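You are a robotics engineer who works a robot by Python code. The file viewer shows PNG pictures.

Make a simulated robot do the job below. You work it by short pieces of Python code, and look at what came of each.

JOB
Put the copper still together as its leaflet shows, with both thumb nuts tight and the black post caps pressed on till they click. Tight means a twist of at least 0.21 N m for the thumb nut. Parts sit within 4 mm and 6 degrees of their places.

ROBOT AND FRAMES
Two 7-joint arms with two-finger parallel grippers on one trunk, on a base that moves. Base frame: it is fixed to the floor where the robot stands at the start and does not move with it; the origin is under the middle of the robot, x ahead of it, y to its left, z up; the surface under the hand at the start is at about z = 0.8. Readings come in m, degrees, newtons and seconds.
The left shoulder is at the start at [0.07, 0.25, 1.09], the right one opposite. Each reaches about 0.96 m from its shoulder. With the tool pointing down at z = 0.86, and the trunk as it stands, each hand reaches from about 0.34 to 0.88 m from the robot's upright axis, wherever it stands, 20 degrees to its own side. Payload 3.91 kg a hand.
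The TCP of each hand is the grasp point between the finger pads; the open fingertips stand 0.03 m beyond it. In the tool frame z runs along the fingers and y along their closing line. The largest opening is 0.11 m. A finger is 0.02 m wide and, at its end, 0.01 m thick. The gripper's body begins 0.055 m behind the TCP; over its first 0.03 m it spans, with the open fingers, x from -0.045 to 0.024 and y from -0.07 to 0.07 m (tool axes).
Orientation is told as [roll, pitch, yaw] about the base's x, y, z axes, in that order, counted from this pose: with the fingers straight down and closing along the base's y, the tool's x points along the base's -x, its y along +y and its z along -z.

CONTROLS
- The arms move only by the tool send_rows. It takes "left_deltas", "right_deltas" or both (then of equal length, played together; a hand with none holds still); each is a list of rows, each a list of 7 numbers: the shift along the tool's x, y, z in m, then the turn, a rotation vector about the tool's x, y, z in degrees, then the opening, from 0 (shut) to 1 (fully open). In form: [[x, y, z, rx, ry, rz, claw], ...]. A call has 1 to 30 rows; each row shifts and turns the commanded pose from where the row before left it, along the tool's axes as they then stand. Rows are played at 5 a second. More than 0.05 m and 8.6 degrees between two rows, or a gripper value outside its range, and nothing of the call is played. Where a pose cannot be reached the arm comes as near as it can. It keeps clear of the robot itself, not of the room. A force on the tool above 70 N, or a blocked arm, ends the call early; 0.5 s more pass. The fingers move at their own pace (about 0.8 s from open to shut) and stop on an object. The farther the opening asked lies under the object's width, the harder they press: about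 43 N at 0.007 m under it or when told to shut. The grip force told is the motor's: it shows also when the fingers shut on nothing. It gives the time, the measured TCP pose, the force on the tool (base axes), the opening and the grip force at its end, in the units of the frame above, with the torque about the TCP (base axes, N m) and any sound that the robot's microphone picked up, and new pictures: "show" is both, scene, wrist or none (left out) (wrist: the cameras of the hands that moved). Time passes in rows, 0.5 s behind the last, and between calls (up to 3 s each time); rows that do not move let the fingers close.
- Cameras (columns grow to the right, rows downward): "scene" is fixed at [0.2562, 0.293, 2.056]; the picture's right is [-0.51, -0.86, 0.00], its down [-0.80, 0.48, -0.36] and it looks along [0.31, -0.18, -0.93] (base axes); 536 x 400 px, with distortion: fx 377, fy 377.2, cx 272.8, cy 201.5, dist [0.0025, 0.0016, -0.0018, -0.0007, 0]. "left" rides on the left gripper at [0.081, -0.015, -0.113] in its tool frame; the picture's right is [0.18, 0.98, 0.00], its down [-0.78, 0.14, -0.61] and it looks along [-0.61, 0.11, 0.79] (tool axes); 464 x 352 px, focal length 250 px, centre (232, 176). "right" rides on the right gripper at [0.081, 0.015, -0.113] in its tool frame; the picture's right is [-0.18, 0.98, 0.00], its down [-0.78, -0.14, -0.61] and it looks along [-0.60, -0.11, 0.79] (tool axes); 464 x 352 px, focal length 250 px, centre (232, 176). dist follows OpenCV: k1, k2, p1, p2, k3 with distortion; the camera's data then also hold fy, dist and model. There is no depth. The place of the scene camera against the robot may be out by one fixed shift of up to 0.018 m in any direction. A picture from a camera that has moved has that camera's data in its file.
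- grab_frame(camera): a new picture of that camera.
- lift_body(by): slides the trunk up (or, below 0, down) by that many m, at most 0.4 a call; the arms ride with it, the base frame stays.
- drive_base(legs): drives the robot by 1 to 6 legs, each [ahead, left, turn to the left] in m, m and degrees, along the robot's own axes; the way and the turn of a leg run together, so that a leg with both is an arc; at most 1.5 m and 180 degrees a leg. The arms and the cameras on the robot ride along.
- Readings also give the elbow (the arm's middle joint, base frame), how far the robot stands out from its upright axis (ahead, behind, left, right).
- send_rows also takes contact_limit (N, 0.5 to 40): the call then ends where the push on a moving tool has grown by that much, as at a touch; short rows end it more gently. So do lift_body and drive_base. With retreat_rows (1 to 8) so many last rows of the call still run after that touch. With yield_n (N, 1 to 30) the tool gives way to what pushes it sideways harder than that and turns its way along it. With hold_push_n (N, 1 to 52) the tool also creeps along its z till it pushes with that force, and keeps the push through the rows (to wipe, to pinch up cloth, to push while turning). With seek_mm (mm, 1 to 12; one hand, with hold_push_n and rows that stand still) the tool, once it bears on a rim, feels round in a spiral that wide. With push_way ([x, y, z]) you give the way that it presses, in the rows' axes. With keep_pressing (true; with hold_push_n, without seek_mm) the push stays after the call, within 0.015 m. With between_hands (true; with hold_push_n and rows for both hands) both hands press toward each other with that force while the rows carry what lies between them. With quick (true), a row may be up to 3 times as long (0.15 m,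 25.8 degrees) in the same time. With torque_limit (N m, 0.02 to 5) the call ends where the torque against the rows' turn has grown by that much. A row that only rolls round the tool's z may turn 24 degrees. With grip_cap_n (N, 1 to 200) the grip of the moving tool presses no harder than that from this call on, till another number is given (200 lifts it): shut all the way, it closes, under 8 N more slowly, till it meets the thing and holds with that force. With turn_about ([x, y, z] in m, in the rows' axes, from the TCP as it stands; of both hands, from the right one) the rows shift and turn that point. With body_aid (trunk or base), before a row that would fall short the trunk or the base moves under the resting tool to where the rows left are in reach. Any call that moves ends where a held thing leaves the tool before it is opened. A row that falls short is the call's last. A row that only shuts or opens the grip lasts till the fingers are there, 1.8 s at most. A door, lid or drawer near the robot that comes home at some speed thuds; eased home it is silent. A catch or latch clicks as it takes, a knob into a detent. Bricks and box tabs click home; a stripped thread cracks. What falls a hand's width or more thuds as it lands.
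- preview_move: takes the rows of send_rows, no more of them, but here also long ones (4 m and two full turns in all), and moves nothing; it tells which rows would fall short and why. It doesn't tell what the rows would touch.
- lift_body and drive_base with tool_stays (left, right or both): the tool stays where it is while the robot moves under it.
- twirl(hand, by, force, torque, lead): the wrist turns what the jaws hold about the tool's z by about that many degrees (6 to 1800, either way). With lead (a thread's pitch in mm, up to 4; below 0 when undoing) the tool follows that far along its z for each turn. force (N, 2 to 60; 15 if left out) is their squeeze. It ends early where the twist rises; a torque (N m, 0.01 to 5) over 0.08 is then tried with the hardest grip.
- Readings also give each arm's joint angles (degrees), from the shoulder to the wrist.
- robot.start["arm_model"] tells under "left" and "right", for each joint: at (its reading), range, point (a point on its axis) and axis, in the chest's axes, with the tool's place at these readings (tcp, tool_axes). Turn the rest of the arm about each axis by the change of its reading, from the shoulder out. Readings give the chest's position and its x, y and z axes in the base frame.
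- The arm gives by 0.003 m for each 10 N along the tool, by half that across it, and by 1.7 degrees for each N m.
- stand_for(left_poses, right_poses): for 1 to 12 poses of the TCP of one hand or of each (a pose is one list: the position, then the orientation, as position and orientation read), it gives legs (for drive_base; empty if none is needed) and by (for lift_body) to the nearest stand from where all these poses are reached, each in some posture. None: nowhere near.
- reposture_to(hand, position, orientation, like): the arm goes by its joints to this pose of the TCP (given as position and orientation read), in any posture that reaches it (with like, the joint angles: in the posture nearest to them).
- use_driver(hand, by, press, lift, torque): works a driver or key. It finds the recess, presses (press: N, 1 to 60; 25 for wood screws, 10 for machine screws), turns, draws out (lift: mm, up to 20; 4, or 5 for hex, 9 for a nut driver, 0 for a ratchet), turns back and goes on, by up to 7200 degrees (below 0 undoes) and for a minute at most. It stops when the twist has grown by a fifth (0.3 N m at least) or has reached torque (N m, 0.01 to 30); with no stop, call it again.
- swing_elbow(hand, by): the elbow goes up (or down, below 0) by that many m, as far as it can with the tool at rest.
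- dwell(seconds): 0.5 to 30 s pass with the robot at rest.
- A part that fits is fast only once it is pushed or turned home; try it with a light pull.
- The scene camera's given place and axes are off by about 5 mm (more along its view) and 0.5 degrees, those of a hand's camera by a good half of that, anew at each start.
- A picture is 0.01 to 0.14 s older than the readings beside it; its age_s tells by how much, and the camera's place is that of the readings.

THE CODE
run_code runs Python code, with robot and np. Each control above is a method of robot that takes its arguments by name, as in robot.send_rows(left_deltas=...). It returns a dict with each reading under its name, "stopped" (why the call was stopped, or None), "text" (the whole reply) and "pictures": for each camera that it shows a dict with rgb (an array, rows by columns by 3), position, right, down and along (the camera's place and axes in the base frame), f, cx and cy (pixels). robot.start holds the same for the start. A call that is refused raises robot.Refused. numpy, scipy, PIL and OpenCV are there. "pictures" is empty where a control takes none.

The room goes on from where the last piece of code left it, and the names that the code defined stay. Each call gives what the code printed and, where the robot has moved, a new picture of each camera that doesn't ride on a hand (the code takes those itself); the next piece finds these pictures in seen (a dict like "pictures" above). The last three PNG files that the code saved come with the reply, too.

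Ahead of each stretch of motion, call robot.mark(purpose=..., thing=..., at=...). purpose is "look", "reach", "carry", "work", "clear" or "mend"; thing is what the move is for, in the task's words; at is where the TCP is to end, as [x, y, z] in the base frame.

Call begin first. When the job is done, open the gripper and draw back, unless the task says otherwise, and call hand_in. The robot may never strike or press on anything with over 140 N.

Request:
begin()

```text
The code runs in /workdir/runs/start0.
clock: 0.0
left_position: [0.4093, 0.29, 1.1483]
left_orientation: [0.1, 0.0, 0.1]
left_contact_force: [0.8, -0.2, 0.9]
left_torque: [0.02, 0.01, 0.01]
left_opening: 0.11
left_finger_force: 0.0
left_joint angles: [-10.4, 131.5, 35.7, 120.1, 134.9, -85.2, 45.5]
left_elbow: [0.1365, 0.5413, 1.3567]
right_position: [0.4949, -0.0801, 1.1169]
right_orientation: [-0.1, 0.0, 0.1]
right_contact_force: [-0.5, 0.6, 0.6]
right_torque: [0.0, 0.02, 0.03]
right_opening: 0.1102
right_finger_force: 0.1
right_joint angles: [108.6, 29.2, -79.1, 104.6, -68.7, 104.5, -100.2]
right_elbow: [0.4088, -0.4263, 1.2077]
trunk travel left (down, up): [-0.525, 0.415]
robot x, y, heading: [0.0012, -0.0003, 0.1]
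stands out: [0.54, 0.29, 0.629, 0.499]
chest position: [0.0043, 0.001, 1.0892]
chest axes: [[1.0, 0.0, -0.0032], [0.0, 1.0, -0.0007], [0.0032, 0.0007, 1.0]]
at 0 s; pictures: scene
```

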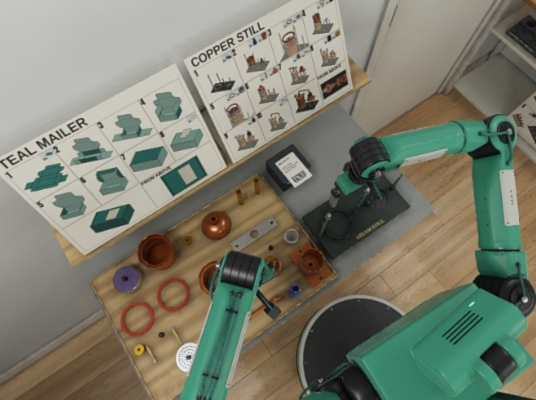

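```python
from PIL import Image
import cv2, json
print(robot.start.keys())
print(robot.start['arm_model'])
P={}
for c in ['scene','left','right']:
    r=robot.grab_frame(camera=c)
    P[c]=r['pictures'][c]
    print({k:v for k,v in P[c].items() if k!='rgb'})
def save(p,name,s=2,box=None):
    a=p['rgb'] if isinstance(p,dict) else p
    im=Image.fromarray(np.asarray(a).astype(np.uint8))
    if box: im=im.crop(box)
    im=im.resize((int(im.width*s),int(im.height*s)),Image.LANCZOS)
    im.save(name)
save(P['scene'],'s.png',3);save(P['left'],'l.png',2.5);save(P['right'],'r.png',2.5)
```

```text
dict_keys(['stopped', 'text', 'clock', 'left_position', 'left_orientation', 'left_contact_force', 'left_torque', 'left_opening', 'left_finger_force', 'left_joint angles', 'left_elbow', 'right_position', 'right_orientation', 'right_contact_force', 'right_torque', 'right_opening', 'right_finger_force', 'right_joint angles', 'right_elbow', 'trunk travel left (down, up)', 'robot x, y, heading', 'stands out', 'chest position', 'chest axes', 'pictures', 'arm_model'])
{'left': {'at': [-10.43, 131.47, 35.68, 120.08, 134.92, -85.21, 45.48], 'range': [[-66.0, 170.0], [-23.0, 147.0], [-147.0, 147.0], [2.0, 144.0], [-164.0, 164.0], [-115.0, 115.0], [-172.0, 172.0]], 'point': [[0.0665, 0.1737, 0.0007], [0.0665, 0.2493, 0.0007], [0.0807, 0.3391, 0.079], [0.1312, 0.5411, 0.2673], [0.2249, 0.4661, 0.272], [0.401, 0.2875, 0.2518], [0.4014, 0.2876, 0.1968]], 'axis': [[0.0, -1.0, -0.0007], [0.984, 0.0001, -0.178], [-0.1179, -0.7488, -0.6522], [0.4656, 0.5384, -0.7023], [-0.6999, 0.7097, 0.0801], [-0.7123, -0.7019, -0.0049], [-0.006, -0.0009, 1.0]], 'slides': [False, False, False, False, False, False, False], 'tcp': [0.4022, 0.2877, 0.0618], 'tool_axes': [[-1.0, -0.001, -0.006], [-0.001, 1.0, 0.0009], [0.006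, 0.0009, -1.0]]}, 'right': {'at': [108.62, 29.2, -79.13, 104.61, -68.73, 104.49, -100.25], 'range': [[-66.0, 170.0], [-23.0, 147.0], [-147.0, 147.0], [2.0, 144.0], [-164.0, 164.0], [-115.0, 115.0], [-172.0, 172.0]], 'point': [[0.0665, -0.1751, 0.0004], [0.0665, -0.2507, 0.0004], [0.1657, -0.3093, 0.0341], [0.4049, -0.4288, 0.1194], [0.4432, -0.3212, 0.1564], [0.4864, -0.0816, 0.2198], [0.4867, -0.0815, 0.1648]], 'axis': [[0.0, -1.0, -0.0007], [0.3223, 0.0006, -0.9466], [0.8263, -0.4881, 0.281], [-0.4036, -0.1653, 0.8999], [0.1717, 0.9524, 0.2519], [-0.9839, 0.1788, -0.0054], [0.0056, 0.0007, -1.0]], 'slides': [False, False, False, False, False, False, False], 'tcp': [0.4875, -0.0814, 0.0298], 'tool_axes': [[-1.0, 0.0008, -0.0056], [0.0008, 1.0, 0.0007], [0.0056, 0.0007, -1.0]]}}
{'position': array([0.2562, 0.293 , 2.056 ]), 'right': array([-0.5108, -0.8597,  0.    ]), 'down': array([-0.8028,  0.477 , -0.3577]), 'along': array([ 0.3075, -0.1827, -0.9338]), 'f': 377.0, 'cx': 272.8, 'cy': 201.5, 'fy': 377.2, 'dist': array([ 0.0025,  0.0016, -0.0018, -0.0007,  0.    ]), 'model': 'radial', 'age_s': 0.034}
{'position': array([0.3277, 0.2743, 1.2601]), 'right': array([-1.784e-01,  9.839e-01,  7.000e-04]), 'down': array([0.7757, 0.1402, 0.6153]), 'along': array([ 0.6053,  0.1103, -0.7883]), 'f': 250.1, 'cx': 232.0, 'cy': 176.0, 'age_s': 0.034}
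{'position': array([ 0.4132, -0.0662,  1.2292]), 'right': array([ 0.1789,  0.9838, -0.0017]), 'down': array([ 0.7759, -0.1401,  0.6151]), 'along': array([ 0.605 , -0.1113, -0.7885]), 'f': 250.1, 'cx': 232.0, 'cy': 176.0, 'age_s': 0.017}
at 0 s; pictures: s.png, l.png, r.png
```

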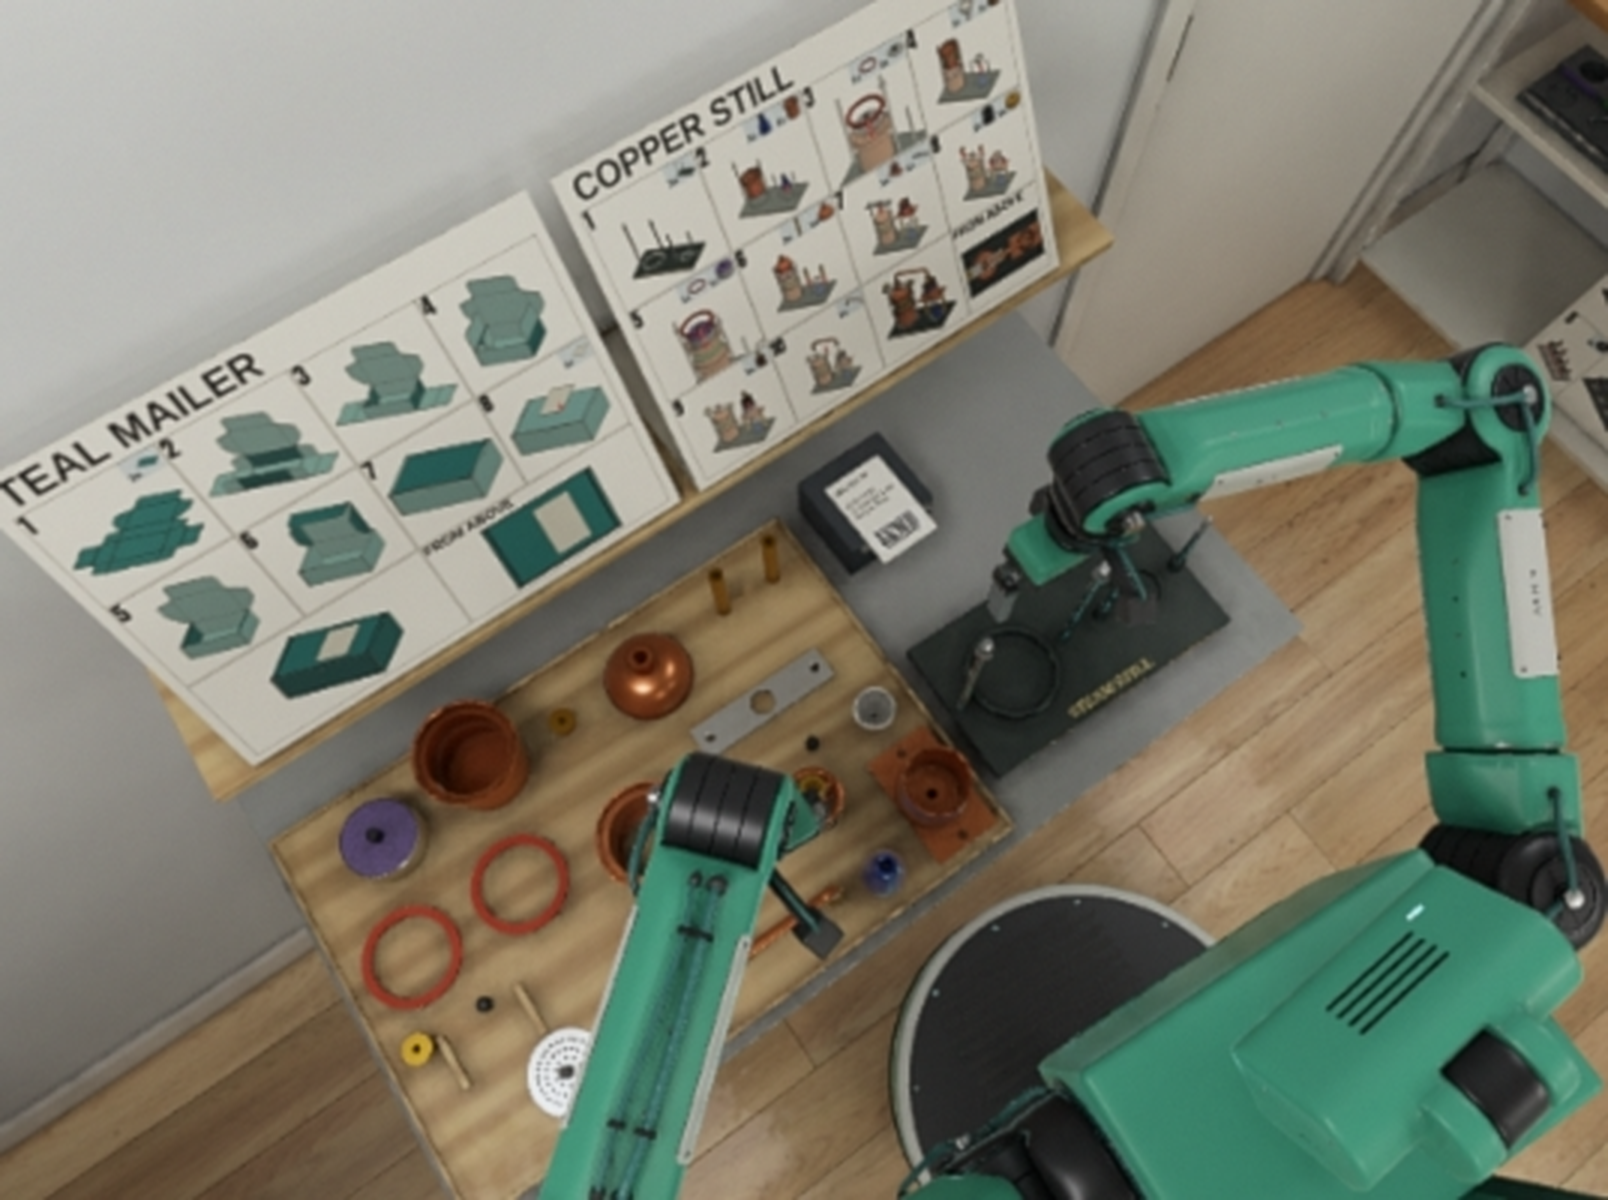

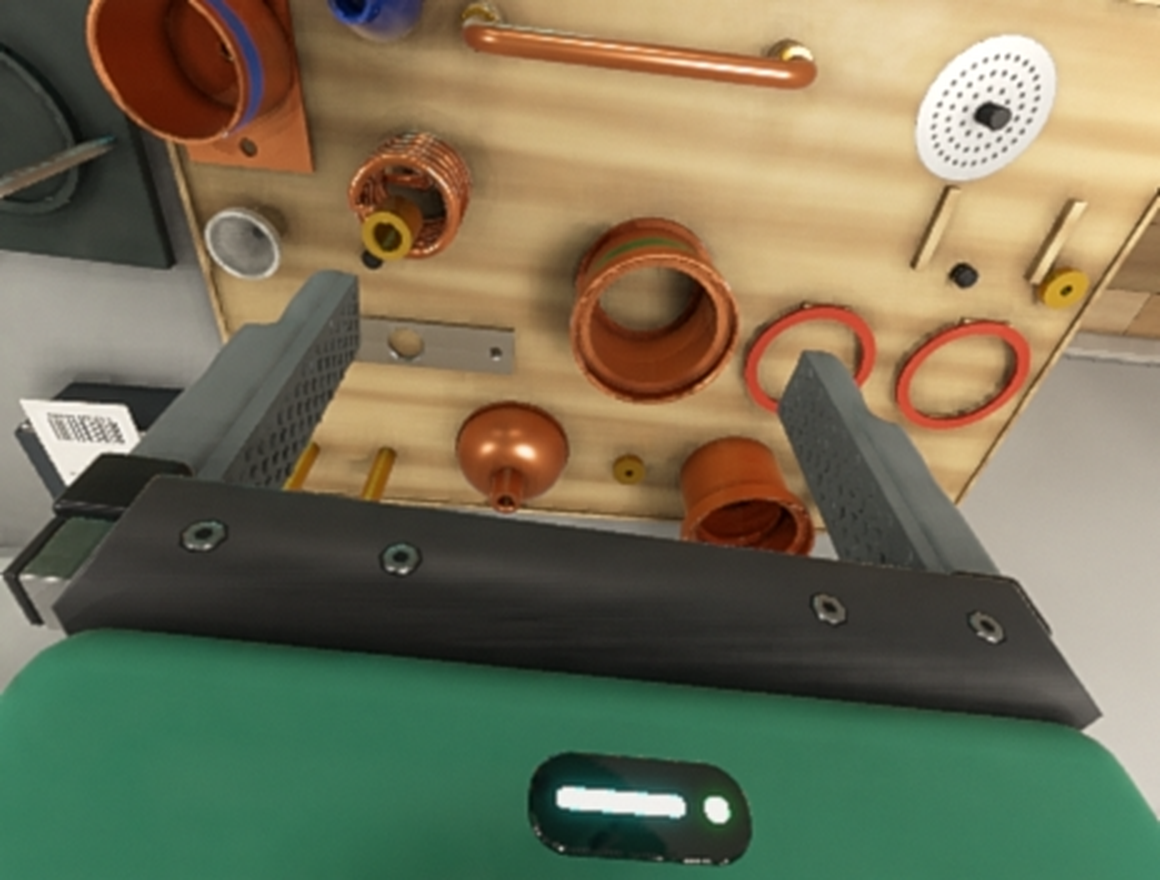

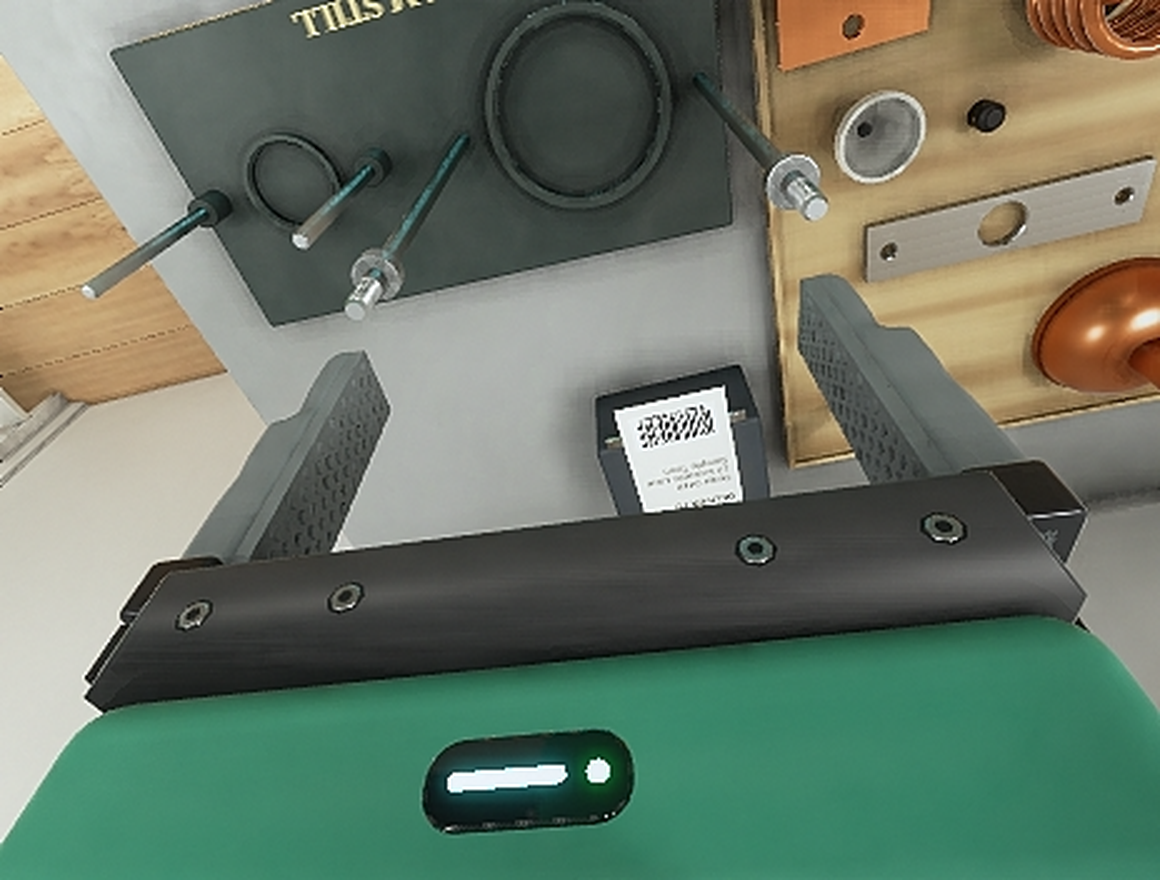

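```python
def avg(cam,n=6):
    ps=[robot.grab_frame(camera=cam)['pictures'][cam] for i in range(n)]
    p=dict(ps[-1]); p['rgb']=np.mean([q['rgb'].astype(float) for q in ps],0).round().astype(np.uint8)
    return p
S0=avg('scene',12)
L0=avg('left',6); R0=avg('right',6)
# rectify leaflet
src=np.float32([[552/3,178/3],[1012/3,-25/3],[1060/3,266/3],[688/3,494/3]])
W,H=1500,1100
M=cv2.getPerspectiveTransform(src,np.float32([[0,0],[W,0],[W,H],[0,H]]))
Image.fromarray(cv2.warpPerspective(S0['rgb'],M,(W,H),flags=cv2.INTER_CUBIC)).save('leaf.png')
save(S0,'s.png',6,(80,160,350,400))
```

```text
at 0 s; pictures: leaf.png, s.png
```

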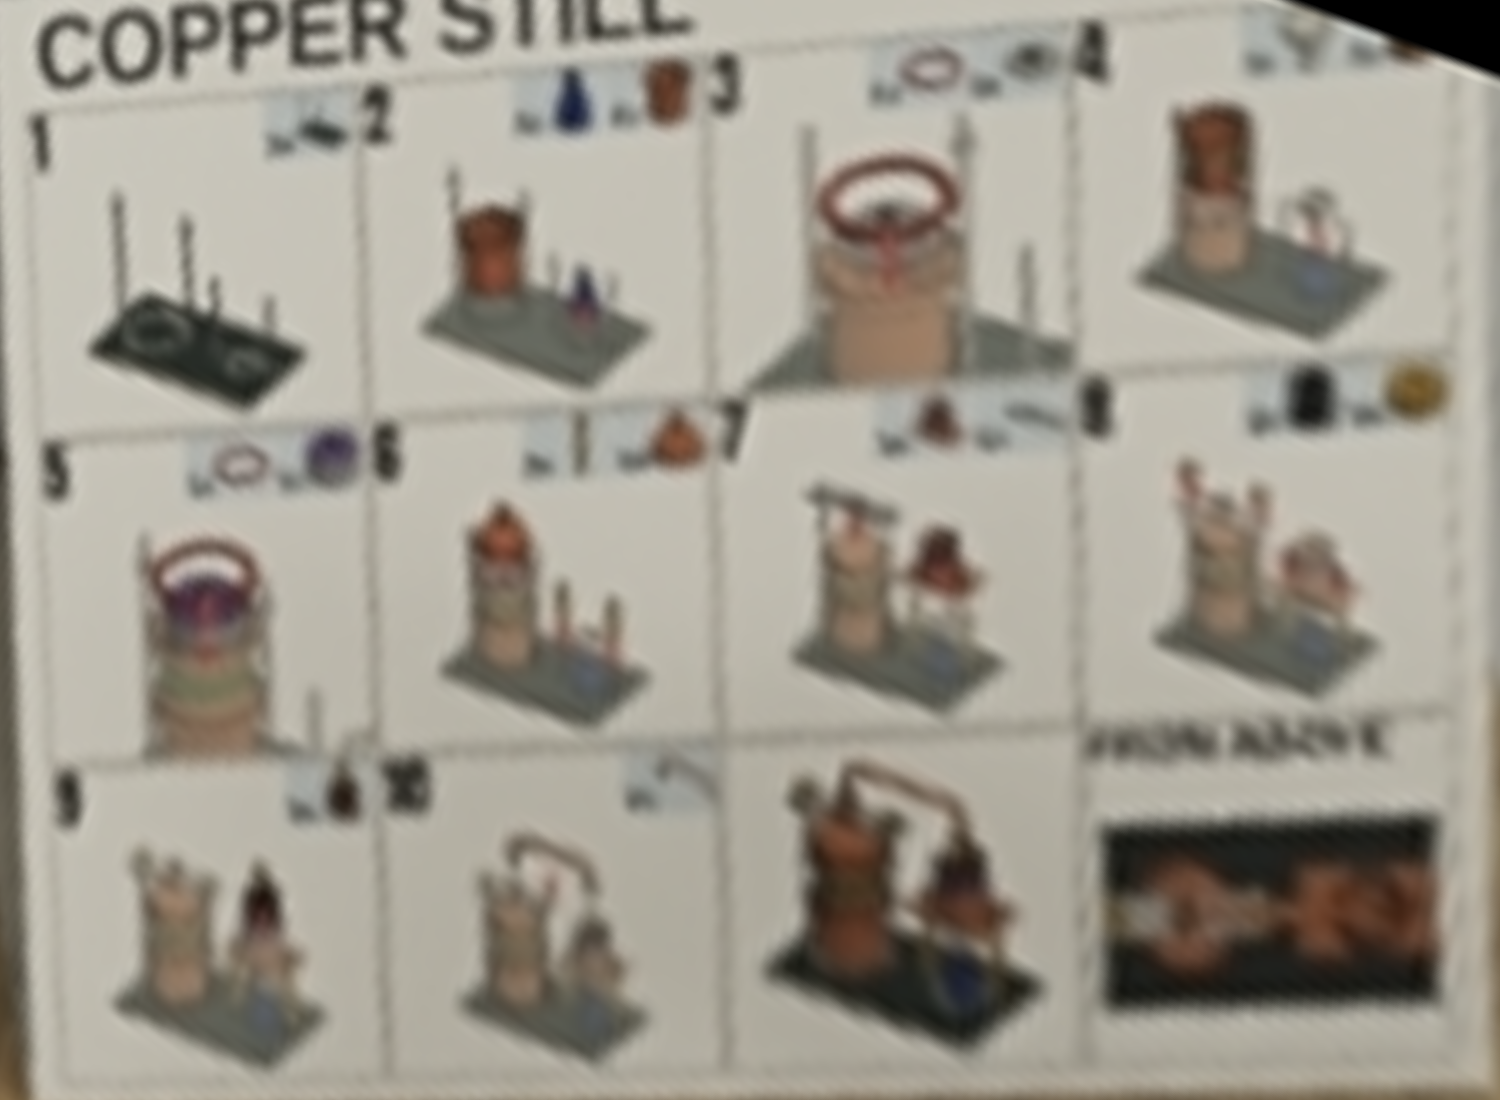

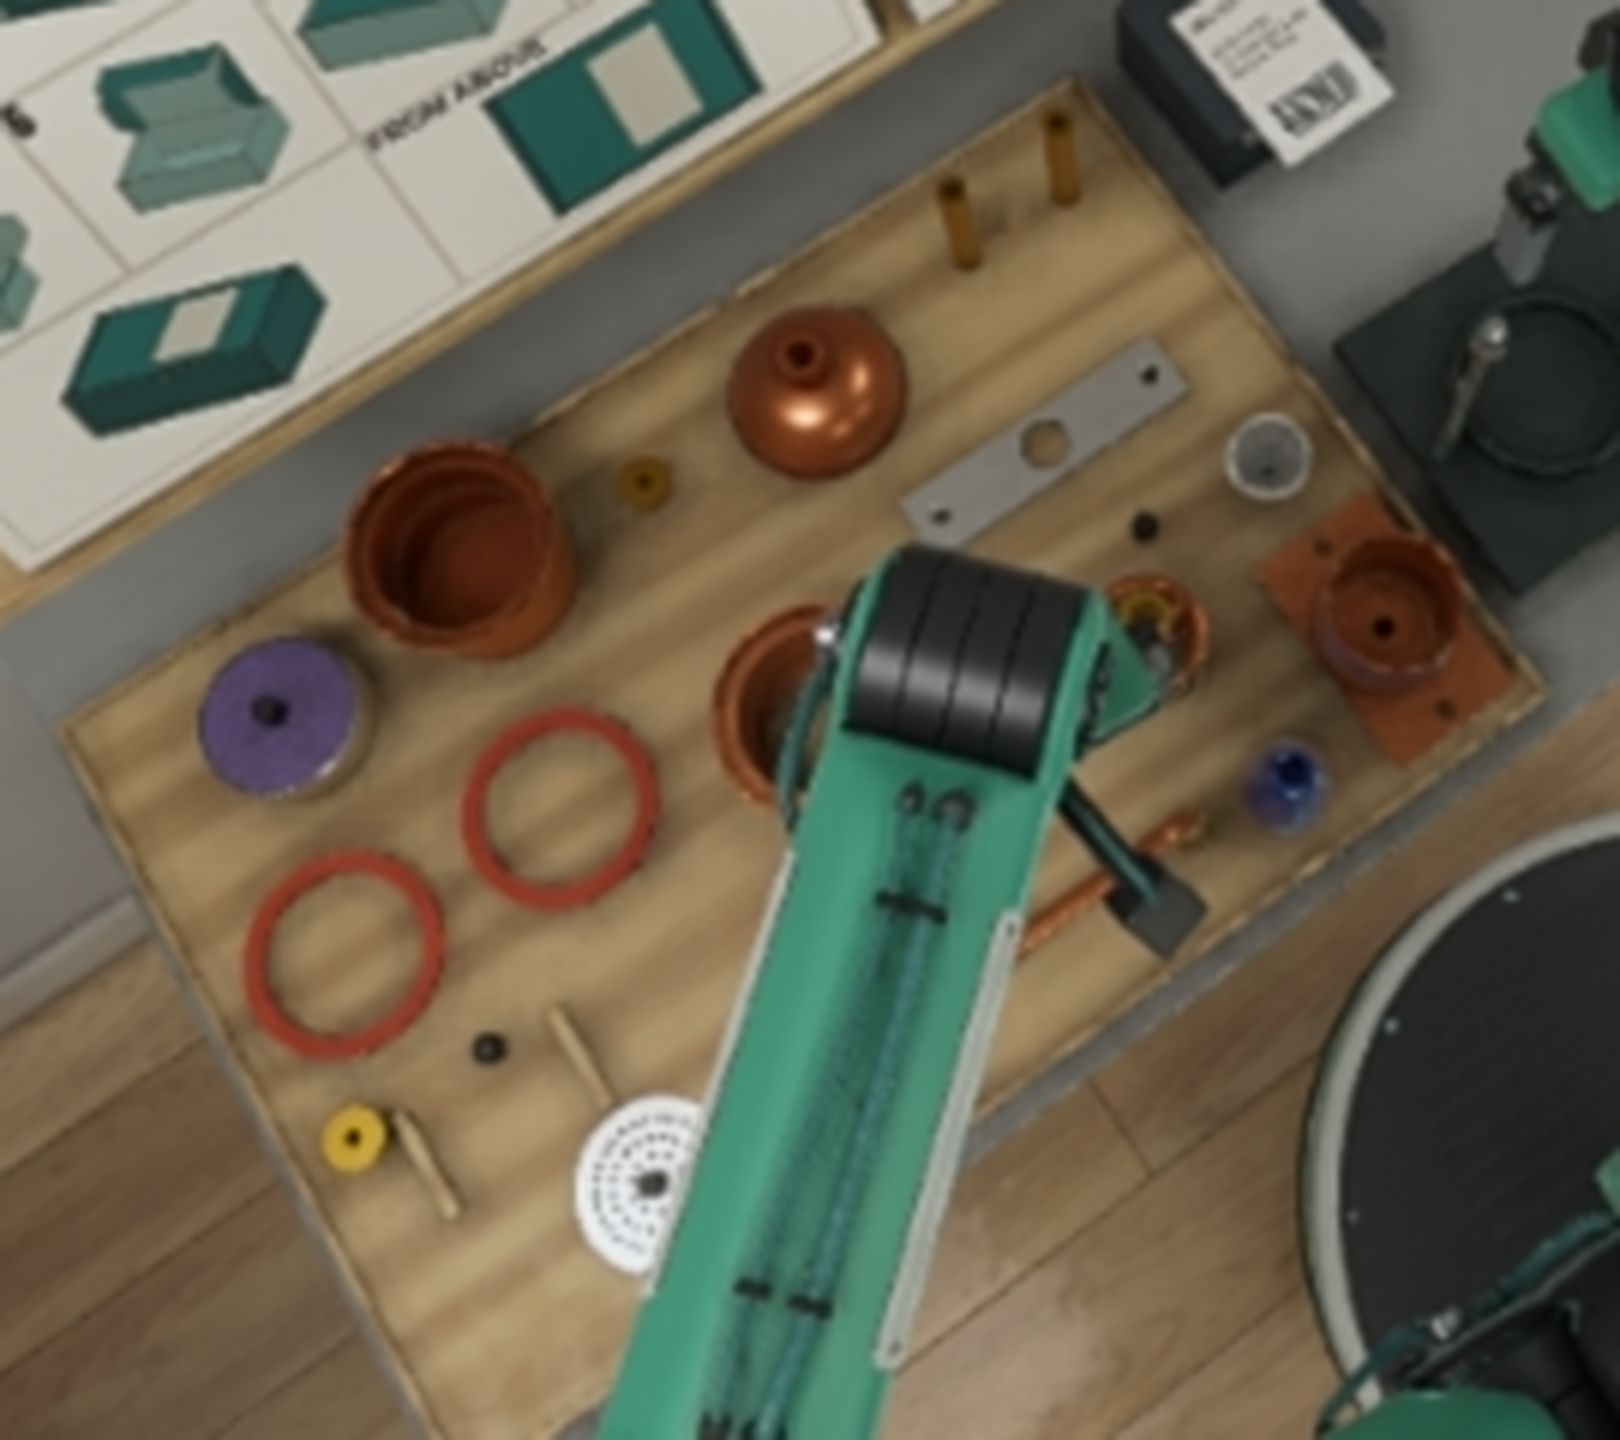

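```python
from scipy.spatial.transform import Rotation as Rot
from scipy.optimize import least_squares
np.set_printoptions(precision=4,suppress=True,linewidth=150)
R00=np.diag([-1.,1,-1])
def rpy2R(o): return Rot.from_euler('xyz',o,degrees=True).as_matrix()@R00
def R2rpy(R): return Rot.from_matrix(R@R00).as_euler('xyz',degrees=True)
def camR(p):
    M=np.stack([p['right'],p['down'],p['along']],1).astype(float)
    u,s,vt=np.linalg.svd(M); return u@vt
def ray(p,u,v):
    fy=p.get('fy',p['f'])
    if 'dist' in p:
        K=np.array([[p['f'],0,p['cx']],[0,fy,p['cy']],[0,0,1]])
        x,y=cv2.undistortPoints(np.array([[[u,v]]],float),K,np.array(p['dist']))[0,0]
    else: x,y=(u-p['cx'])/p['f'],(v-p['cy'])/fy
    d=camR(p)@np.array([x,y,1.]); return np.array(p['position'],float),d/np.linalg.norm(d)
def onz(p,u,v,z):
    o,d=ray(p,u,v); return o+d*(z-o[2])/d[2]
def proj(p,X):
    X=np.atleast_2d(X); c=(X-p['position'])@camR(p)
    x,y=c[:,0]/c[:,2],c[:,1]/c[:,2]
    if 'dist' in p:
        k1,k2,p1,p2,k3=p['dist']; r2=x*x+y*y; g=1+k1*r2+k2*r2*r2
        x,y=x*g+2*p1*x*y+p2*(r2+2*x*x), y*g+p1*(r2+2*y*y)+2*p2*x*y
    return np.stack([x*p['f']+p['cx'],y*p.get('fy',p['f'])+p['cy']],1)
def tri(obs):
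    A=np.zeros((3,3));b=np.zeros(3)
    for p,u,v in obs:
        o,d=ray(p,u,v);M=np.eye(3)-np.outer(d,d);A+=M;b+=M@o
    X=np.linalg.solve(A,b)
    return X,[np.round(proj(p,X)[0]-[u,v],1) for p,u,v in obs]
s6=lambda u,v:(S0,80+u/6-.5,160+v/6-.5)
s3=lambda u,v:(S0,u/3-.5,v/3-.5)
l25=lambda u,v:(L0,u/2.5-.5,v/2.5-.5)
r25=lambda u,v:(R0,u/2.5-.5,v/2.5-.5)
pts={'barhole_near':[s6(1150,375),r25(889,251)],
'barhole_mid':[s6(1045,443),r25(1002,222),l25(406,343)],
'barhole_far':[s6(941,516),r25(1123,195),l25(496,353)],
'cap1':[s6(1144,526),r25(987,115),l25(372,260)],
'funnel':[s6(1268,455),r25(880,136),l25(242,243)],
'condhole':[s6(1323,545),r25(853,26),l25(248,147)],
'dometop':[s6(801,354),l25(507,501)],
'nut1':[s6(644,482),l25(629,472)],
'nut2':[s6(353,1137),l25(1066,290)],
'cap2':[s6(489,1049),l25(964,276)],
'sieveknob':[s6(652,1184),l25(997,118)],
'gask1':[s6(560,810),l25(811,362)],
'gask2':[s6(345,955),l25(963,375)],
'rodL':[s3(986,646),r25(815,207)],
'rodR':[s3(1103,568),r25(356,309)],
'post2':[s3(1210,520),r25(90,292)],
'basecorner':[s3(907,652),r25(732,224),l25(172,266)],
'traycorner':[s3(781,519),r25(790,467)],
}
for k,o in pts.items(): print(k,*tri(o))
for z in [0.9,1.0,1.1]:
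    print(z,onz(*s3(688,494),z),onz(*s3(1060,266),z),onz(*s3(552,178),z+0.25))
```

```text
barhole_near [0.5945 0.0983 0.8425] [array([0. , 0.1]), array([-0.1,  0.2])]
barhole_mid [0.5953 0.1745 0.8216] [array([-1.9,  1.4]), array([-1.4, -0.8]), array([-3.5,  0.9])]
barhole_far [0.589  0.2452 0.8243] [array([-2.,  1.]), array([-0.2, -1.5]), array([-3.8,  0.4])]
cap1 [0.5268 0.1507 0.8246] [array([-2.1,  0.8]), array([-1.1, -1. ]), array([-3.8, -0.2])]
funnel [0.5177 0.0762 0.8569] [array([-2. ,  1.3]), array([-2.5, -1. ]), array([-3.7,  1.1])]
condhole [0.4677 0.0707 0.8178] [array([-2.4,  1.1]), array([-2.6, -2. ]), array([-4. ,  0.8])]
dometop [0.6906 0.2701 0.8831] [array([-2. ,  1.3]), array([-3.8, -0.2])]
nut1 [0.685  0.3768 0.8334] [array([-1.3,  1.5]), array([-2.8,  0.6])]
nut2 [0.4517 0.6423 0.8493] [array([0.1, 0.5]), array([-0.6,  0.7])]
cap2 [0.4554 0.5675 0.8473] [array([0.1, 0.5]), array([-0.6,  0.7])]
sieveknob [0.3573 0.5208 0.8661] [array([-0.1, -0.3]), array([ 0.3, -0.7])]
gask1 [0.5419 0.4883 0.8473] [array([-0.2,  1.5]), array([-2. ,  1.5])]
gask2 [0.5337 0.6138 0.8427] [array([0. , 1.2]), array([-1.5,  1.3])]
rodL [ 0.4733 -0.0149  1.0612] [array([-0.3, -0.9]), array([ 0.9, -4.3])]
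rodR [ 0.4756 -0.1424  1.0773] [array([-1.2,  0.6]), array([-5.7,  1.1])]
post2 [ 0.5034 -0.3566  0.9114] [array([-1.1, -1. ]), array([-2.9, -3.1])]
basecorner [0.5657 0.0016 0.8141] [array([-2.4,  1. ]), array([-2.8, -2. ]), array([-3.4,  1.3])]
traycorner [0.7732 0.0403 0.8382] [array([-0.2,  0.9]), array([-0.9,  1.3])]
0.9 [0.8306 0.1261 0.9   ] [ 0.8714 -0.4176  0.9   ] [1.0849 0.1121 1.15  ]
1.0 [0.7809 0.1406 1.    ] [ 0.8182 -0.3562  1.    ] [0.9935 0.1321 1.25  ]
1.1 [0.7312 0.155  1.1   ] [ 0.765  -0.2947  1.1   ] [0.902  0.1521 1.35  ]
at 0 s; pictures: none, as the robot has not moved
```

```python
from scipy.spatial.transform import Slerp
ST={'r':robot.grab_frame(camera='left')}
print(ST['r'].keys())
ST['r']=robot.start
GR={'left':1.0,'right':1.0}
VIEWS={}
def pose(h):
    r=ST['r']; return np.array(r[h+'_position'],float),rpy2R(r[h+'_orientation'])
def upd(r,verbose=True,hs=('left','right')):
    if 'left_position' in r: ST['r']=r
    if verbose:
        print('t',r.get('clock'),'stopped:',r.get('stopped'))
        for h in hs:
            print(' ',h,r[h+'_position'],r[h+'_orientation'],'F',r[h+'_contact_force'],'T',r[h+'_torque'],'open',r[h+'_opening'],'grip',r[h+'_finger_force'],'q',r[h+'_joint angles'])
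        known=set(robot.start.keys())
        ex={k:v for k,v in r.items() if k not in known}
        if ex: print('  extra',ex)
    return r
def asR(o):
    o=np.array(o,float); return o if o.shape==(3,3) else rpy2R(o)
def path(h,wps,v=0.045,w=8.0,blend=0.05,start=None,ramp=2.0,n=None):
    """wps: list of (pos, ori or None, grip or None). returns list of (p,R,g)"""
    p0,Rr=pose(h) if start is None else start[:2]
    g0=GR[h] if start is None else start[2]
    Ps=[p0];Rs=[Rr];Gs=[g0]
    for wp in wps:
        Ps.append(np.array(wp[0],float)); Rs.append(Rs[-1] if len(wp)<2 or wp[1] is None else asR(wp[1])); Gs.append(Gs[-1] if len(wp)<3 or wp[2] is None else wp[2])
    m=len(Ps); sl=Slerp(np.arange(m),Rot.from_matrix(Rs)); Ps=np.array(Ps)
    s=np.linspace(0,m-1,200*(m-1)+1)
    X=np.stack([np.interp(s,np.arange(m),Ps[:,k]) for k in range(3)],1)
    for i in range(1,m-1):
        l1=np.linalg.norm(Ps[i]-Ps[i-1]);l2=np.linalg.norm(Ps[i+1]-Ps[i])
        if min(l1,l2)<1e-5: continue
        b=blend[i-1] if isinstance(blend,(list,tuple)) else blend
        if b<=0: continue
        a1=min(b/l1,.5);a2=min(b/l2,.5)
        A=Ps[i]+(Ps[i-1]-Ps[i])*a1;B=Ps[i]+(Ps[i+1]-Ps[i])*a2
        idx=np.where((s>=i-a1)&(s<=i+a2))[0]
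        t=np.where(s[idx]<i,(s[idx]-(i-a1))/a1*.5,.5+(s[idx]-i)/a2*.5)[:,None]
        X[idx]=(1-t)**2*A+2*t*(1-t)*Ps[i]+t**2*B
    RR=sl(s)
    vv=np.array(v if isinstance(v,(list,tuple)) else [v]*(m-1))[np.minimum(s[:-1].astype(int),m-2)]
    c=np.maximum(np.linalg.norm(np.diff(X,axis=0),axis=1)/vv,np.degrees((RR[:-1].inv()*RR[1:]).magnitude())/w)+1e-9
    C=np.r_[0,np.cumsum(c)];T=C[-1]
    N=max(int(np.ceil(T+min(ramp,T))),1) if n is None else n
    rp=min(ramp,N/2)
    tt=np.arange(N)+.5; sp=np.minimum(1,np.minimum(tt,N-tt)/max(rp,1e-6)); u=np.cumsum(sp)/sp.sum()*T
    ss=np.clip(np.interp(u,C,s),0,m-1)
    return [(np.array([np.interp(q,s,X[:,k]) for k in range(3)]),sl([q]).as_matrix()[0],float(np.interp(q,np.arange(m),Gs))) for q in ss]
def torows(h,pts,start=None):
    p,R=pose(h) if start is None else start[:2]; rows=[]
    for q,Q,g in pts:
        rows.append([*map(float,R.T@(q-p)),*map(float,Rot.from_matrix(R.T@Q).as_rotvec(degrees=True)),float(np.clip(g,0,1))]); p,R=q,Q
    return rows
def prev(h,wps,**k):
    rows=torows(h,path(h,wps,**k))
    for i in [0]:
        if len(rows)>30: rows=torows(h,path(h,wps,**{**k,'n':30}))
        r=robot.preview_move(**{h+'_deltas':rows}); print(h,len(rows),r['text'])
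def send(d,verbose=True,**kw):
    n=max(len(x) for x in d.values())
    for h in d: d[h]=d[h]+[[0,0,0,0,0,0,d[h][-1][6]]]*(n-len(d[h]))
    for i in range(0,n,30):
        r=robot.send_rows(**{h+'_deltas':d[h][i:i+30] for h in d},**kw)
        for h in d: GR[h]=d[h][i:i+30][-1][6]
        upd(r,verbose and (i+30>=n or bool(r['stopped'])),tuple(d))
        if r['stopped']: break
    return r
def go(h,wps,hold=0,kw={},**k):
    rows=torows(h,path(h,wps,**k)); rows+= [[0,0,0,0,0,0,rows[-1][6]]]*hold
    return send({h:rows},**kw)
def snap(h,name,n=4):
    p=avg(h,n); p['hand']=h; p['tcp'],p['R']=pose(h); p['open']=ST['r'][h+'_opening']; VIEWS[name]=p; return p
for h,p,nm in (('left',L0,'L0'),('right',R0,'R0')):
    p['hand']=h;p['tcp'],p['R']=pose(h);p['open']=.11;VIEWS[nm]=p
prev('right',[([0.52,-0.09,1.18],[0,-10,0]),([0.62,-0.12,1.27],[0,-52,0])])
```

```text
dict_keys(['stopped', 'text', 'taken', 'pictures'])
right 9 every row is in reach
at 0 s; pictures: scene
```

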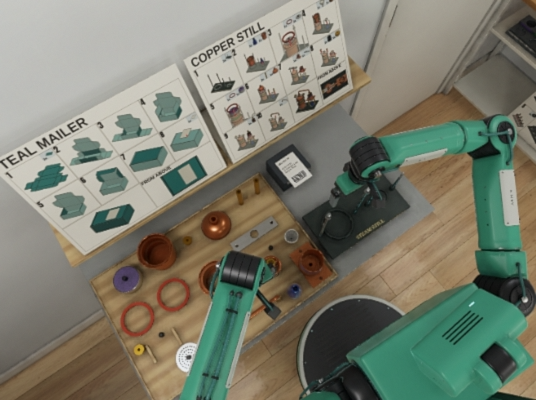

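```python
robot.mark(purpose='look',thing='copper still leaflet',at=[0.65,-0.12,1.26])
Rl=rpy2R([0,-43,0])@Rot.from_euler('z',-10,degrees=True).as_matrix()
go('right',[([0.53,-0.09,1.18],[0,-10,2]),([0.65,-0.12,1.26],Rl)])
p=snap('right','leaf1',8)
Image.fromarray(p['rgb'][::-1,::-1]).resize((464*3,352*3),Image.LANCZOS).save('r.png')
```

```text
t 2.6 stopped: None
  right [0.6485, -0.1203, 1.2604] [-9.1, -42.1, 13.4] F [0.5, 1.0, -0.1] T [-0.02, 0.02, 0.0] open 0.1102 grip 0.1 q [123.0, 31.0, -87.2, 93.3, -98.8, 88.2, -127.7]
  extra {"right joints allow a turn about the tool's z of": [310.0, -40.0]}
at 3 s; pictures: scene, r.png
```

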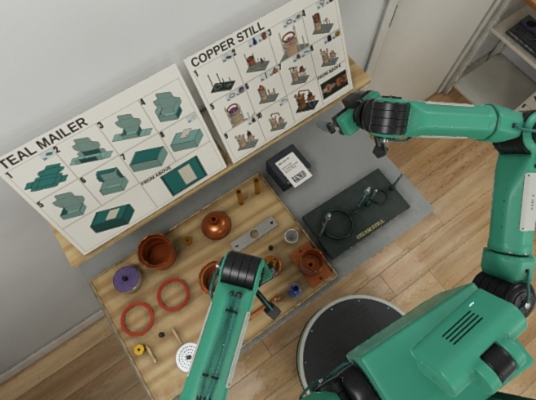

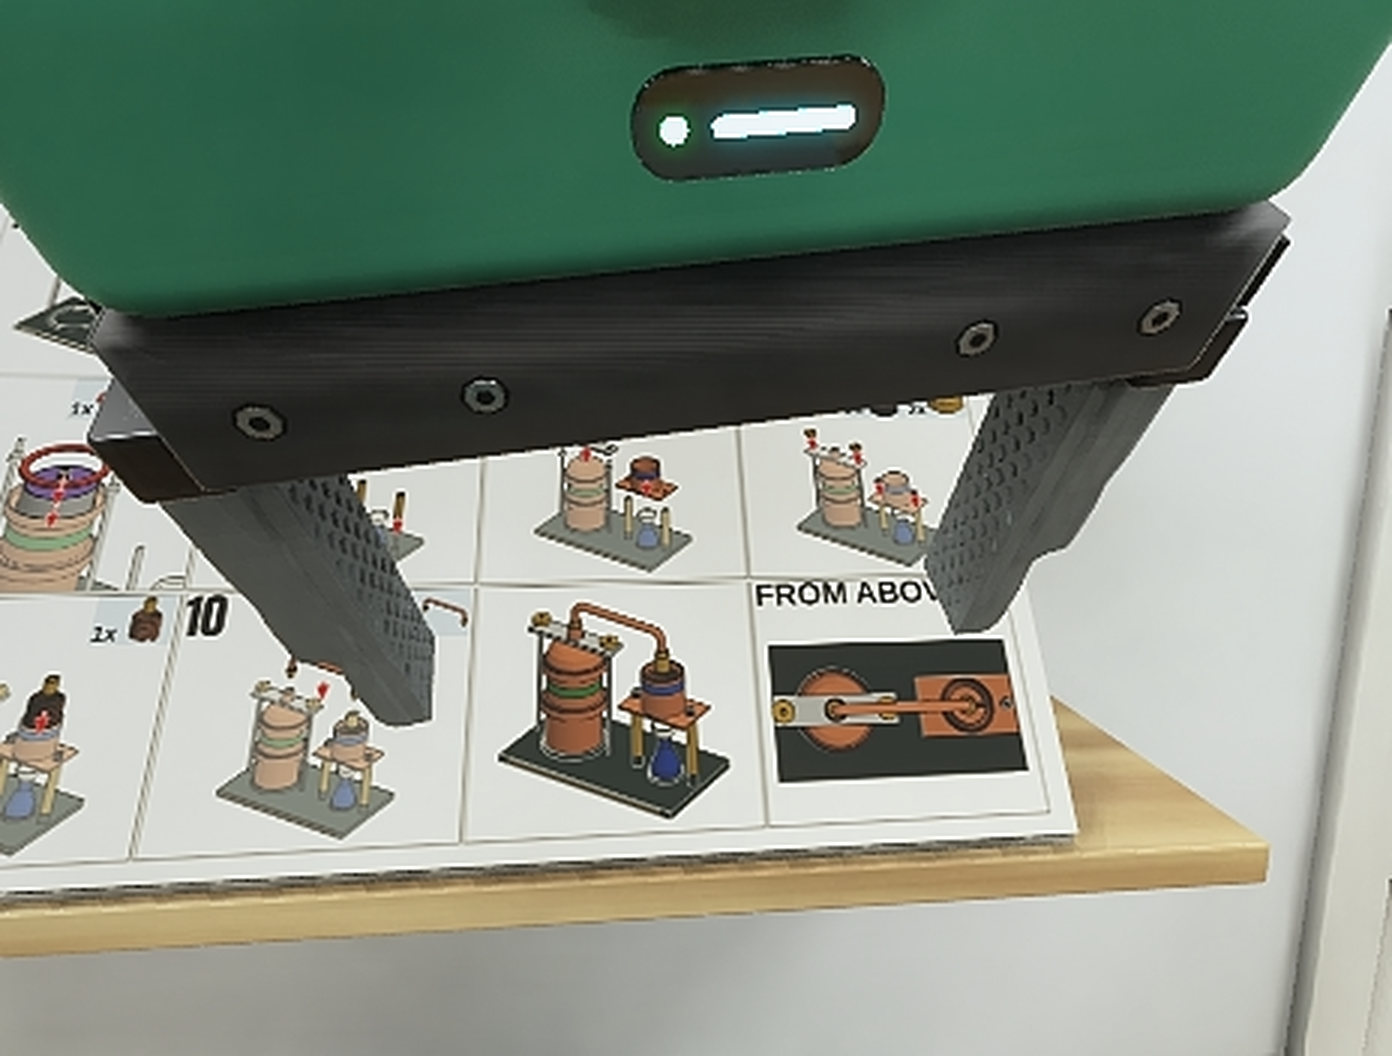

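```python
f3=lambda p,u,v:(p,463-(u/3-.5),351-(v/3-.5))
print(tri([s3(1060,266),f3(p,1078,832)]))
print(tri([s3(1113,238),f3(p,1268,843)]))
print(tri([s3(1037,208),f3(p,1003,639)]))
print(tri([s3(962,259),f3(p,768,645)]))
print(tri([s3(778,347),f3(p,205,615)]))
S1=avg('scene',8)
fl=p['rgb'][::-1,::-1]
save(fl,'a.png',7,(150,125,360,285)); save(fl,'b.png',7,(0,115,170,290)); save(S1,'c.png',9,(290,150,430,270))
```

```text
(array([ 0.7383, -0.2543,  1.1504]), [array([-2.7,  1.3]), array([-8.7,  2.1])])
(array([ 0.7487, -0.3281,  1.1371]), [array([-2.8,  0.5]), array([-9.7, -0.1])])
(array([ 0.7729, -0.2397,  1.2058]), [array([-2.7,  1.3]), array([-7.3,  2.3])])
(array([ 0.7564, -0.1493,  1.2096]), [array([-1.5,  1.5]), array([-4.5,  2.7])])
(array([0.7536, 0.0403, 1.2209]), [array([-0.2,  1. ]), array([-2.5,  1.8])])
at 3 s; pictures: a.png, b.png, c.png
```

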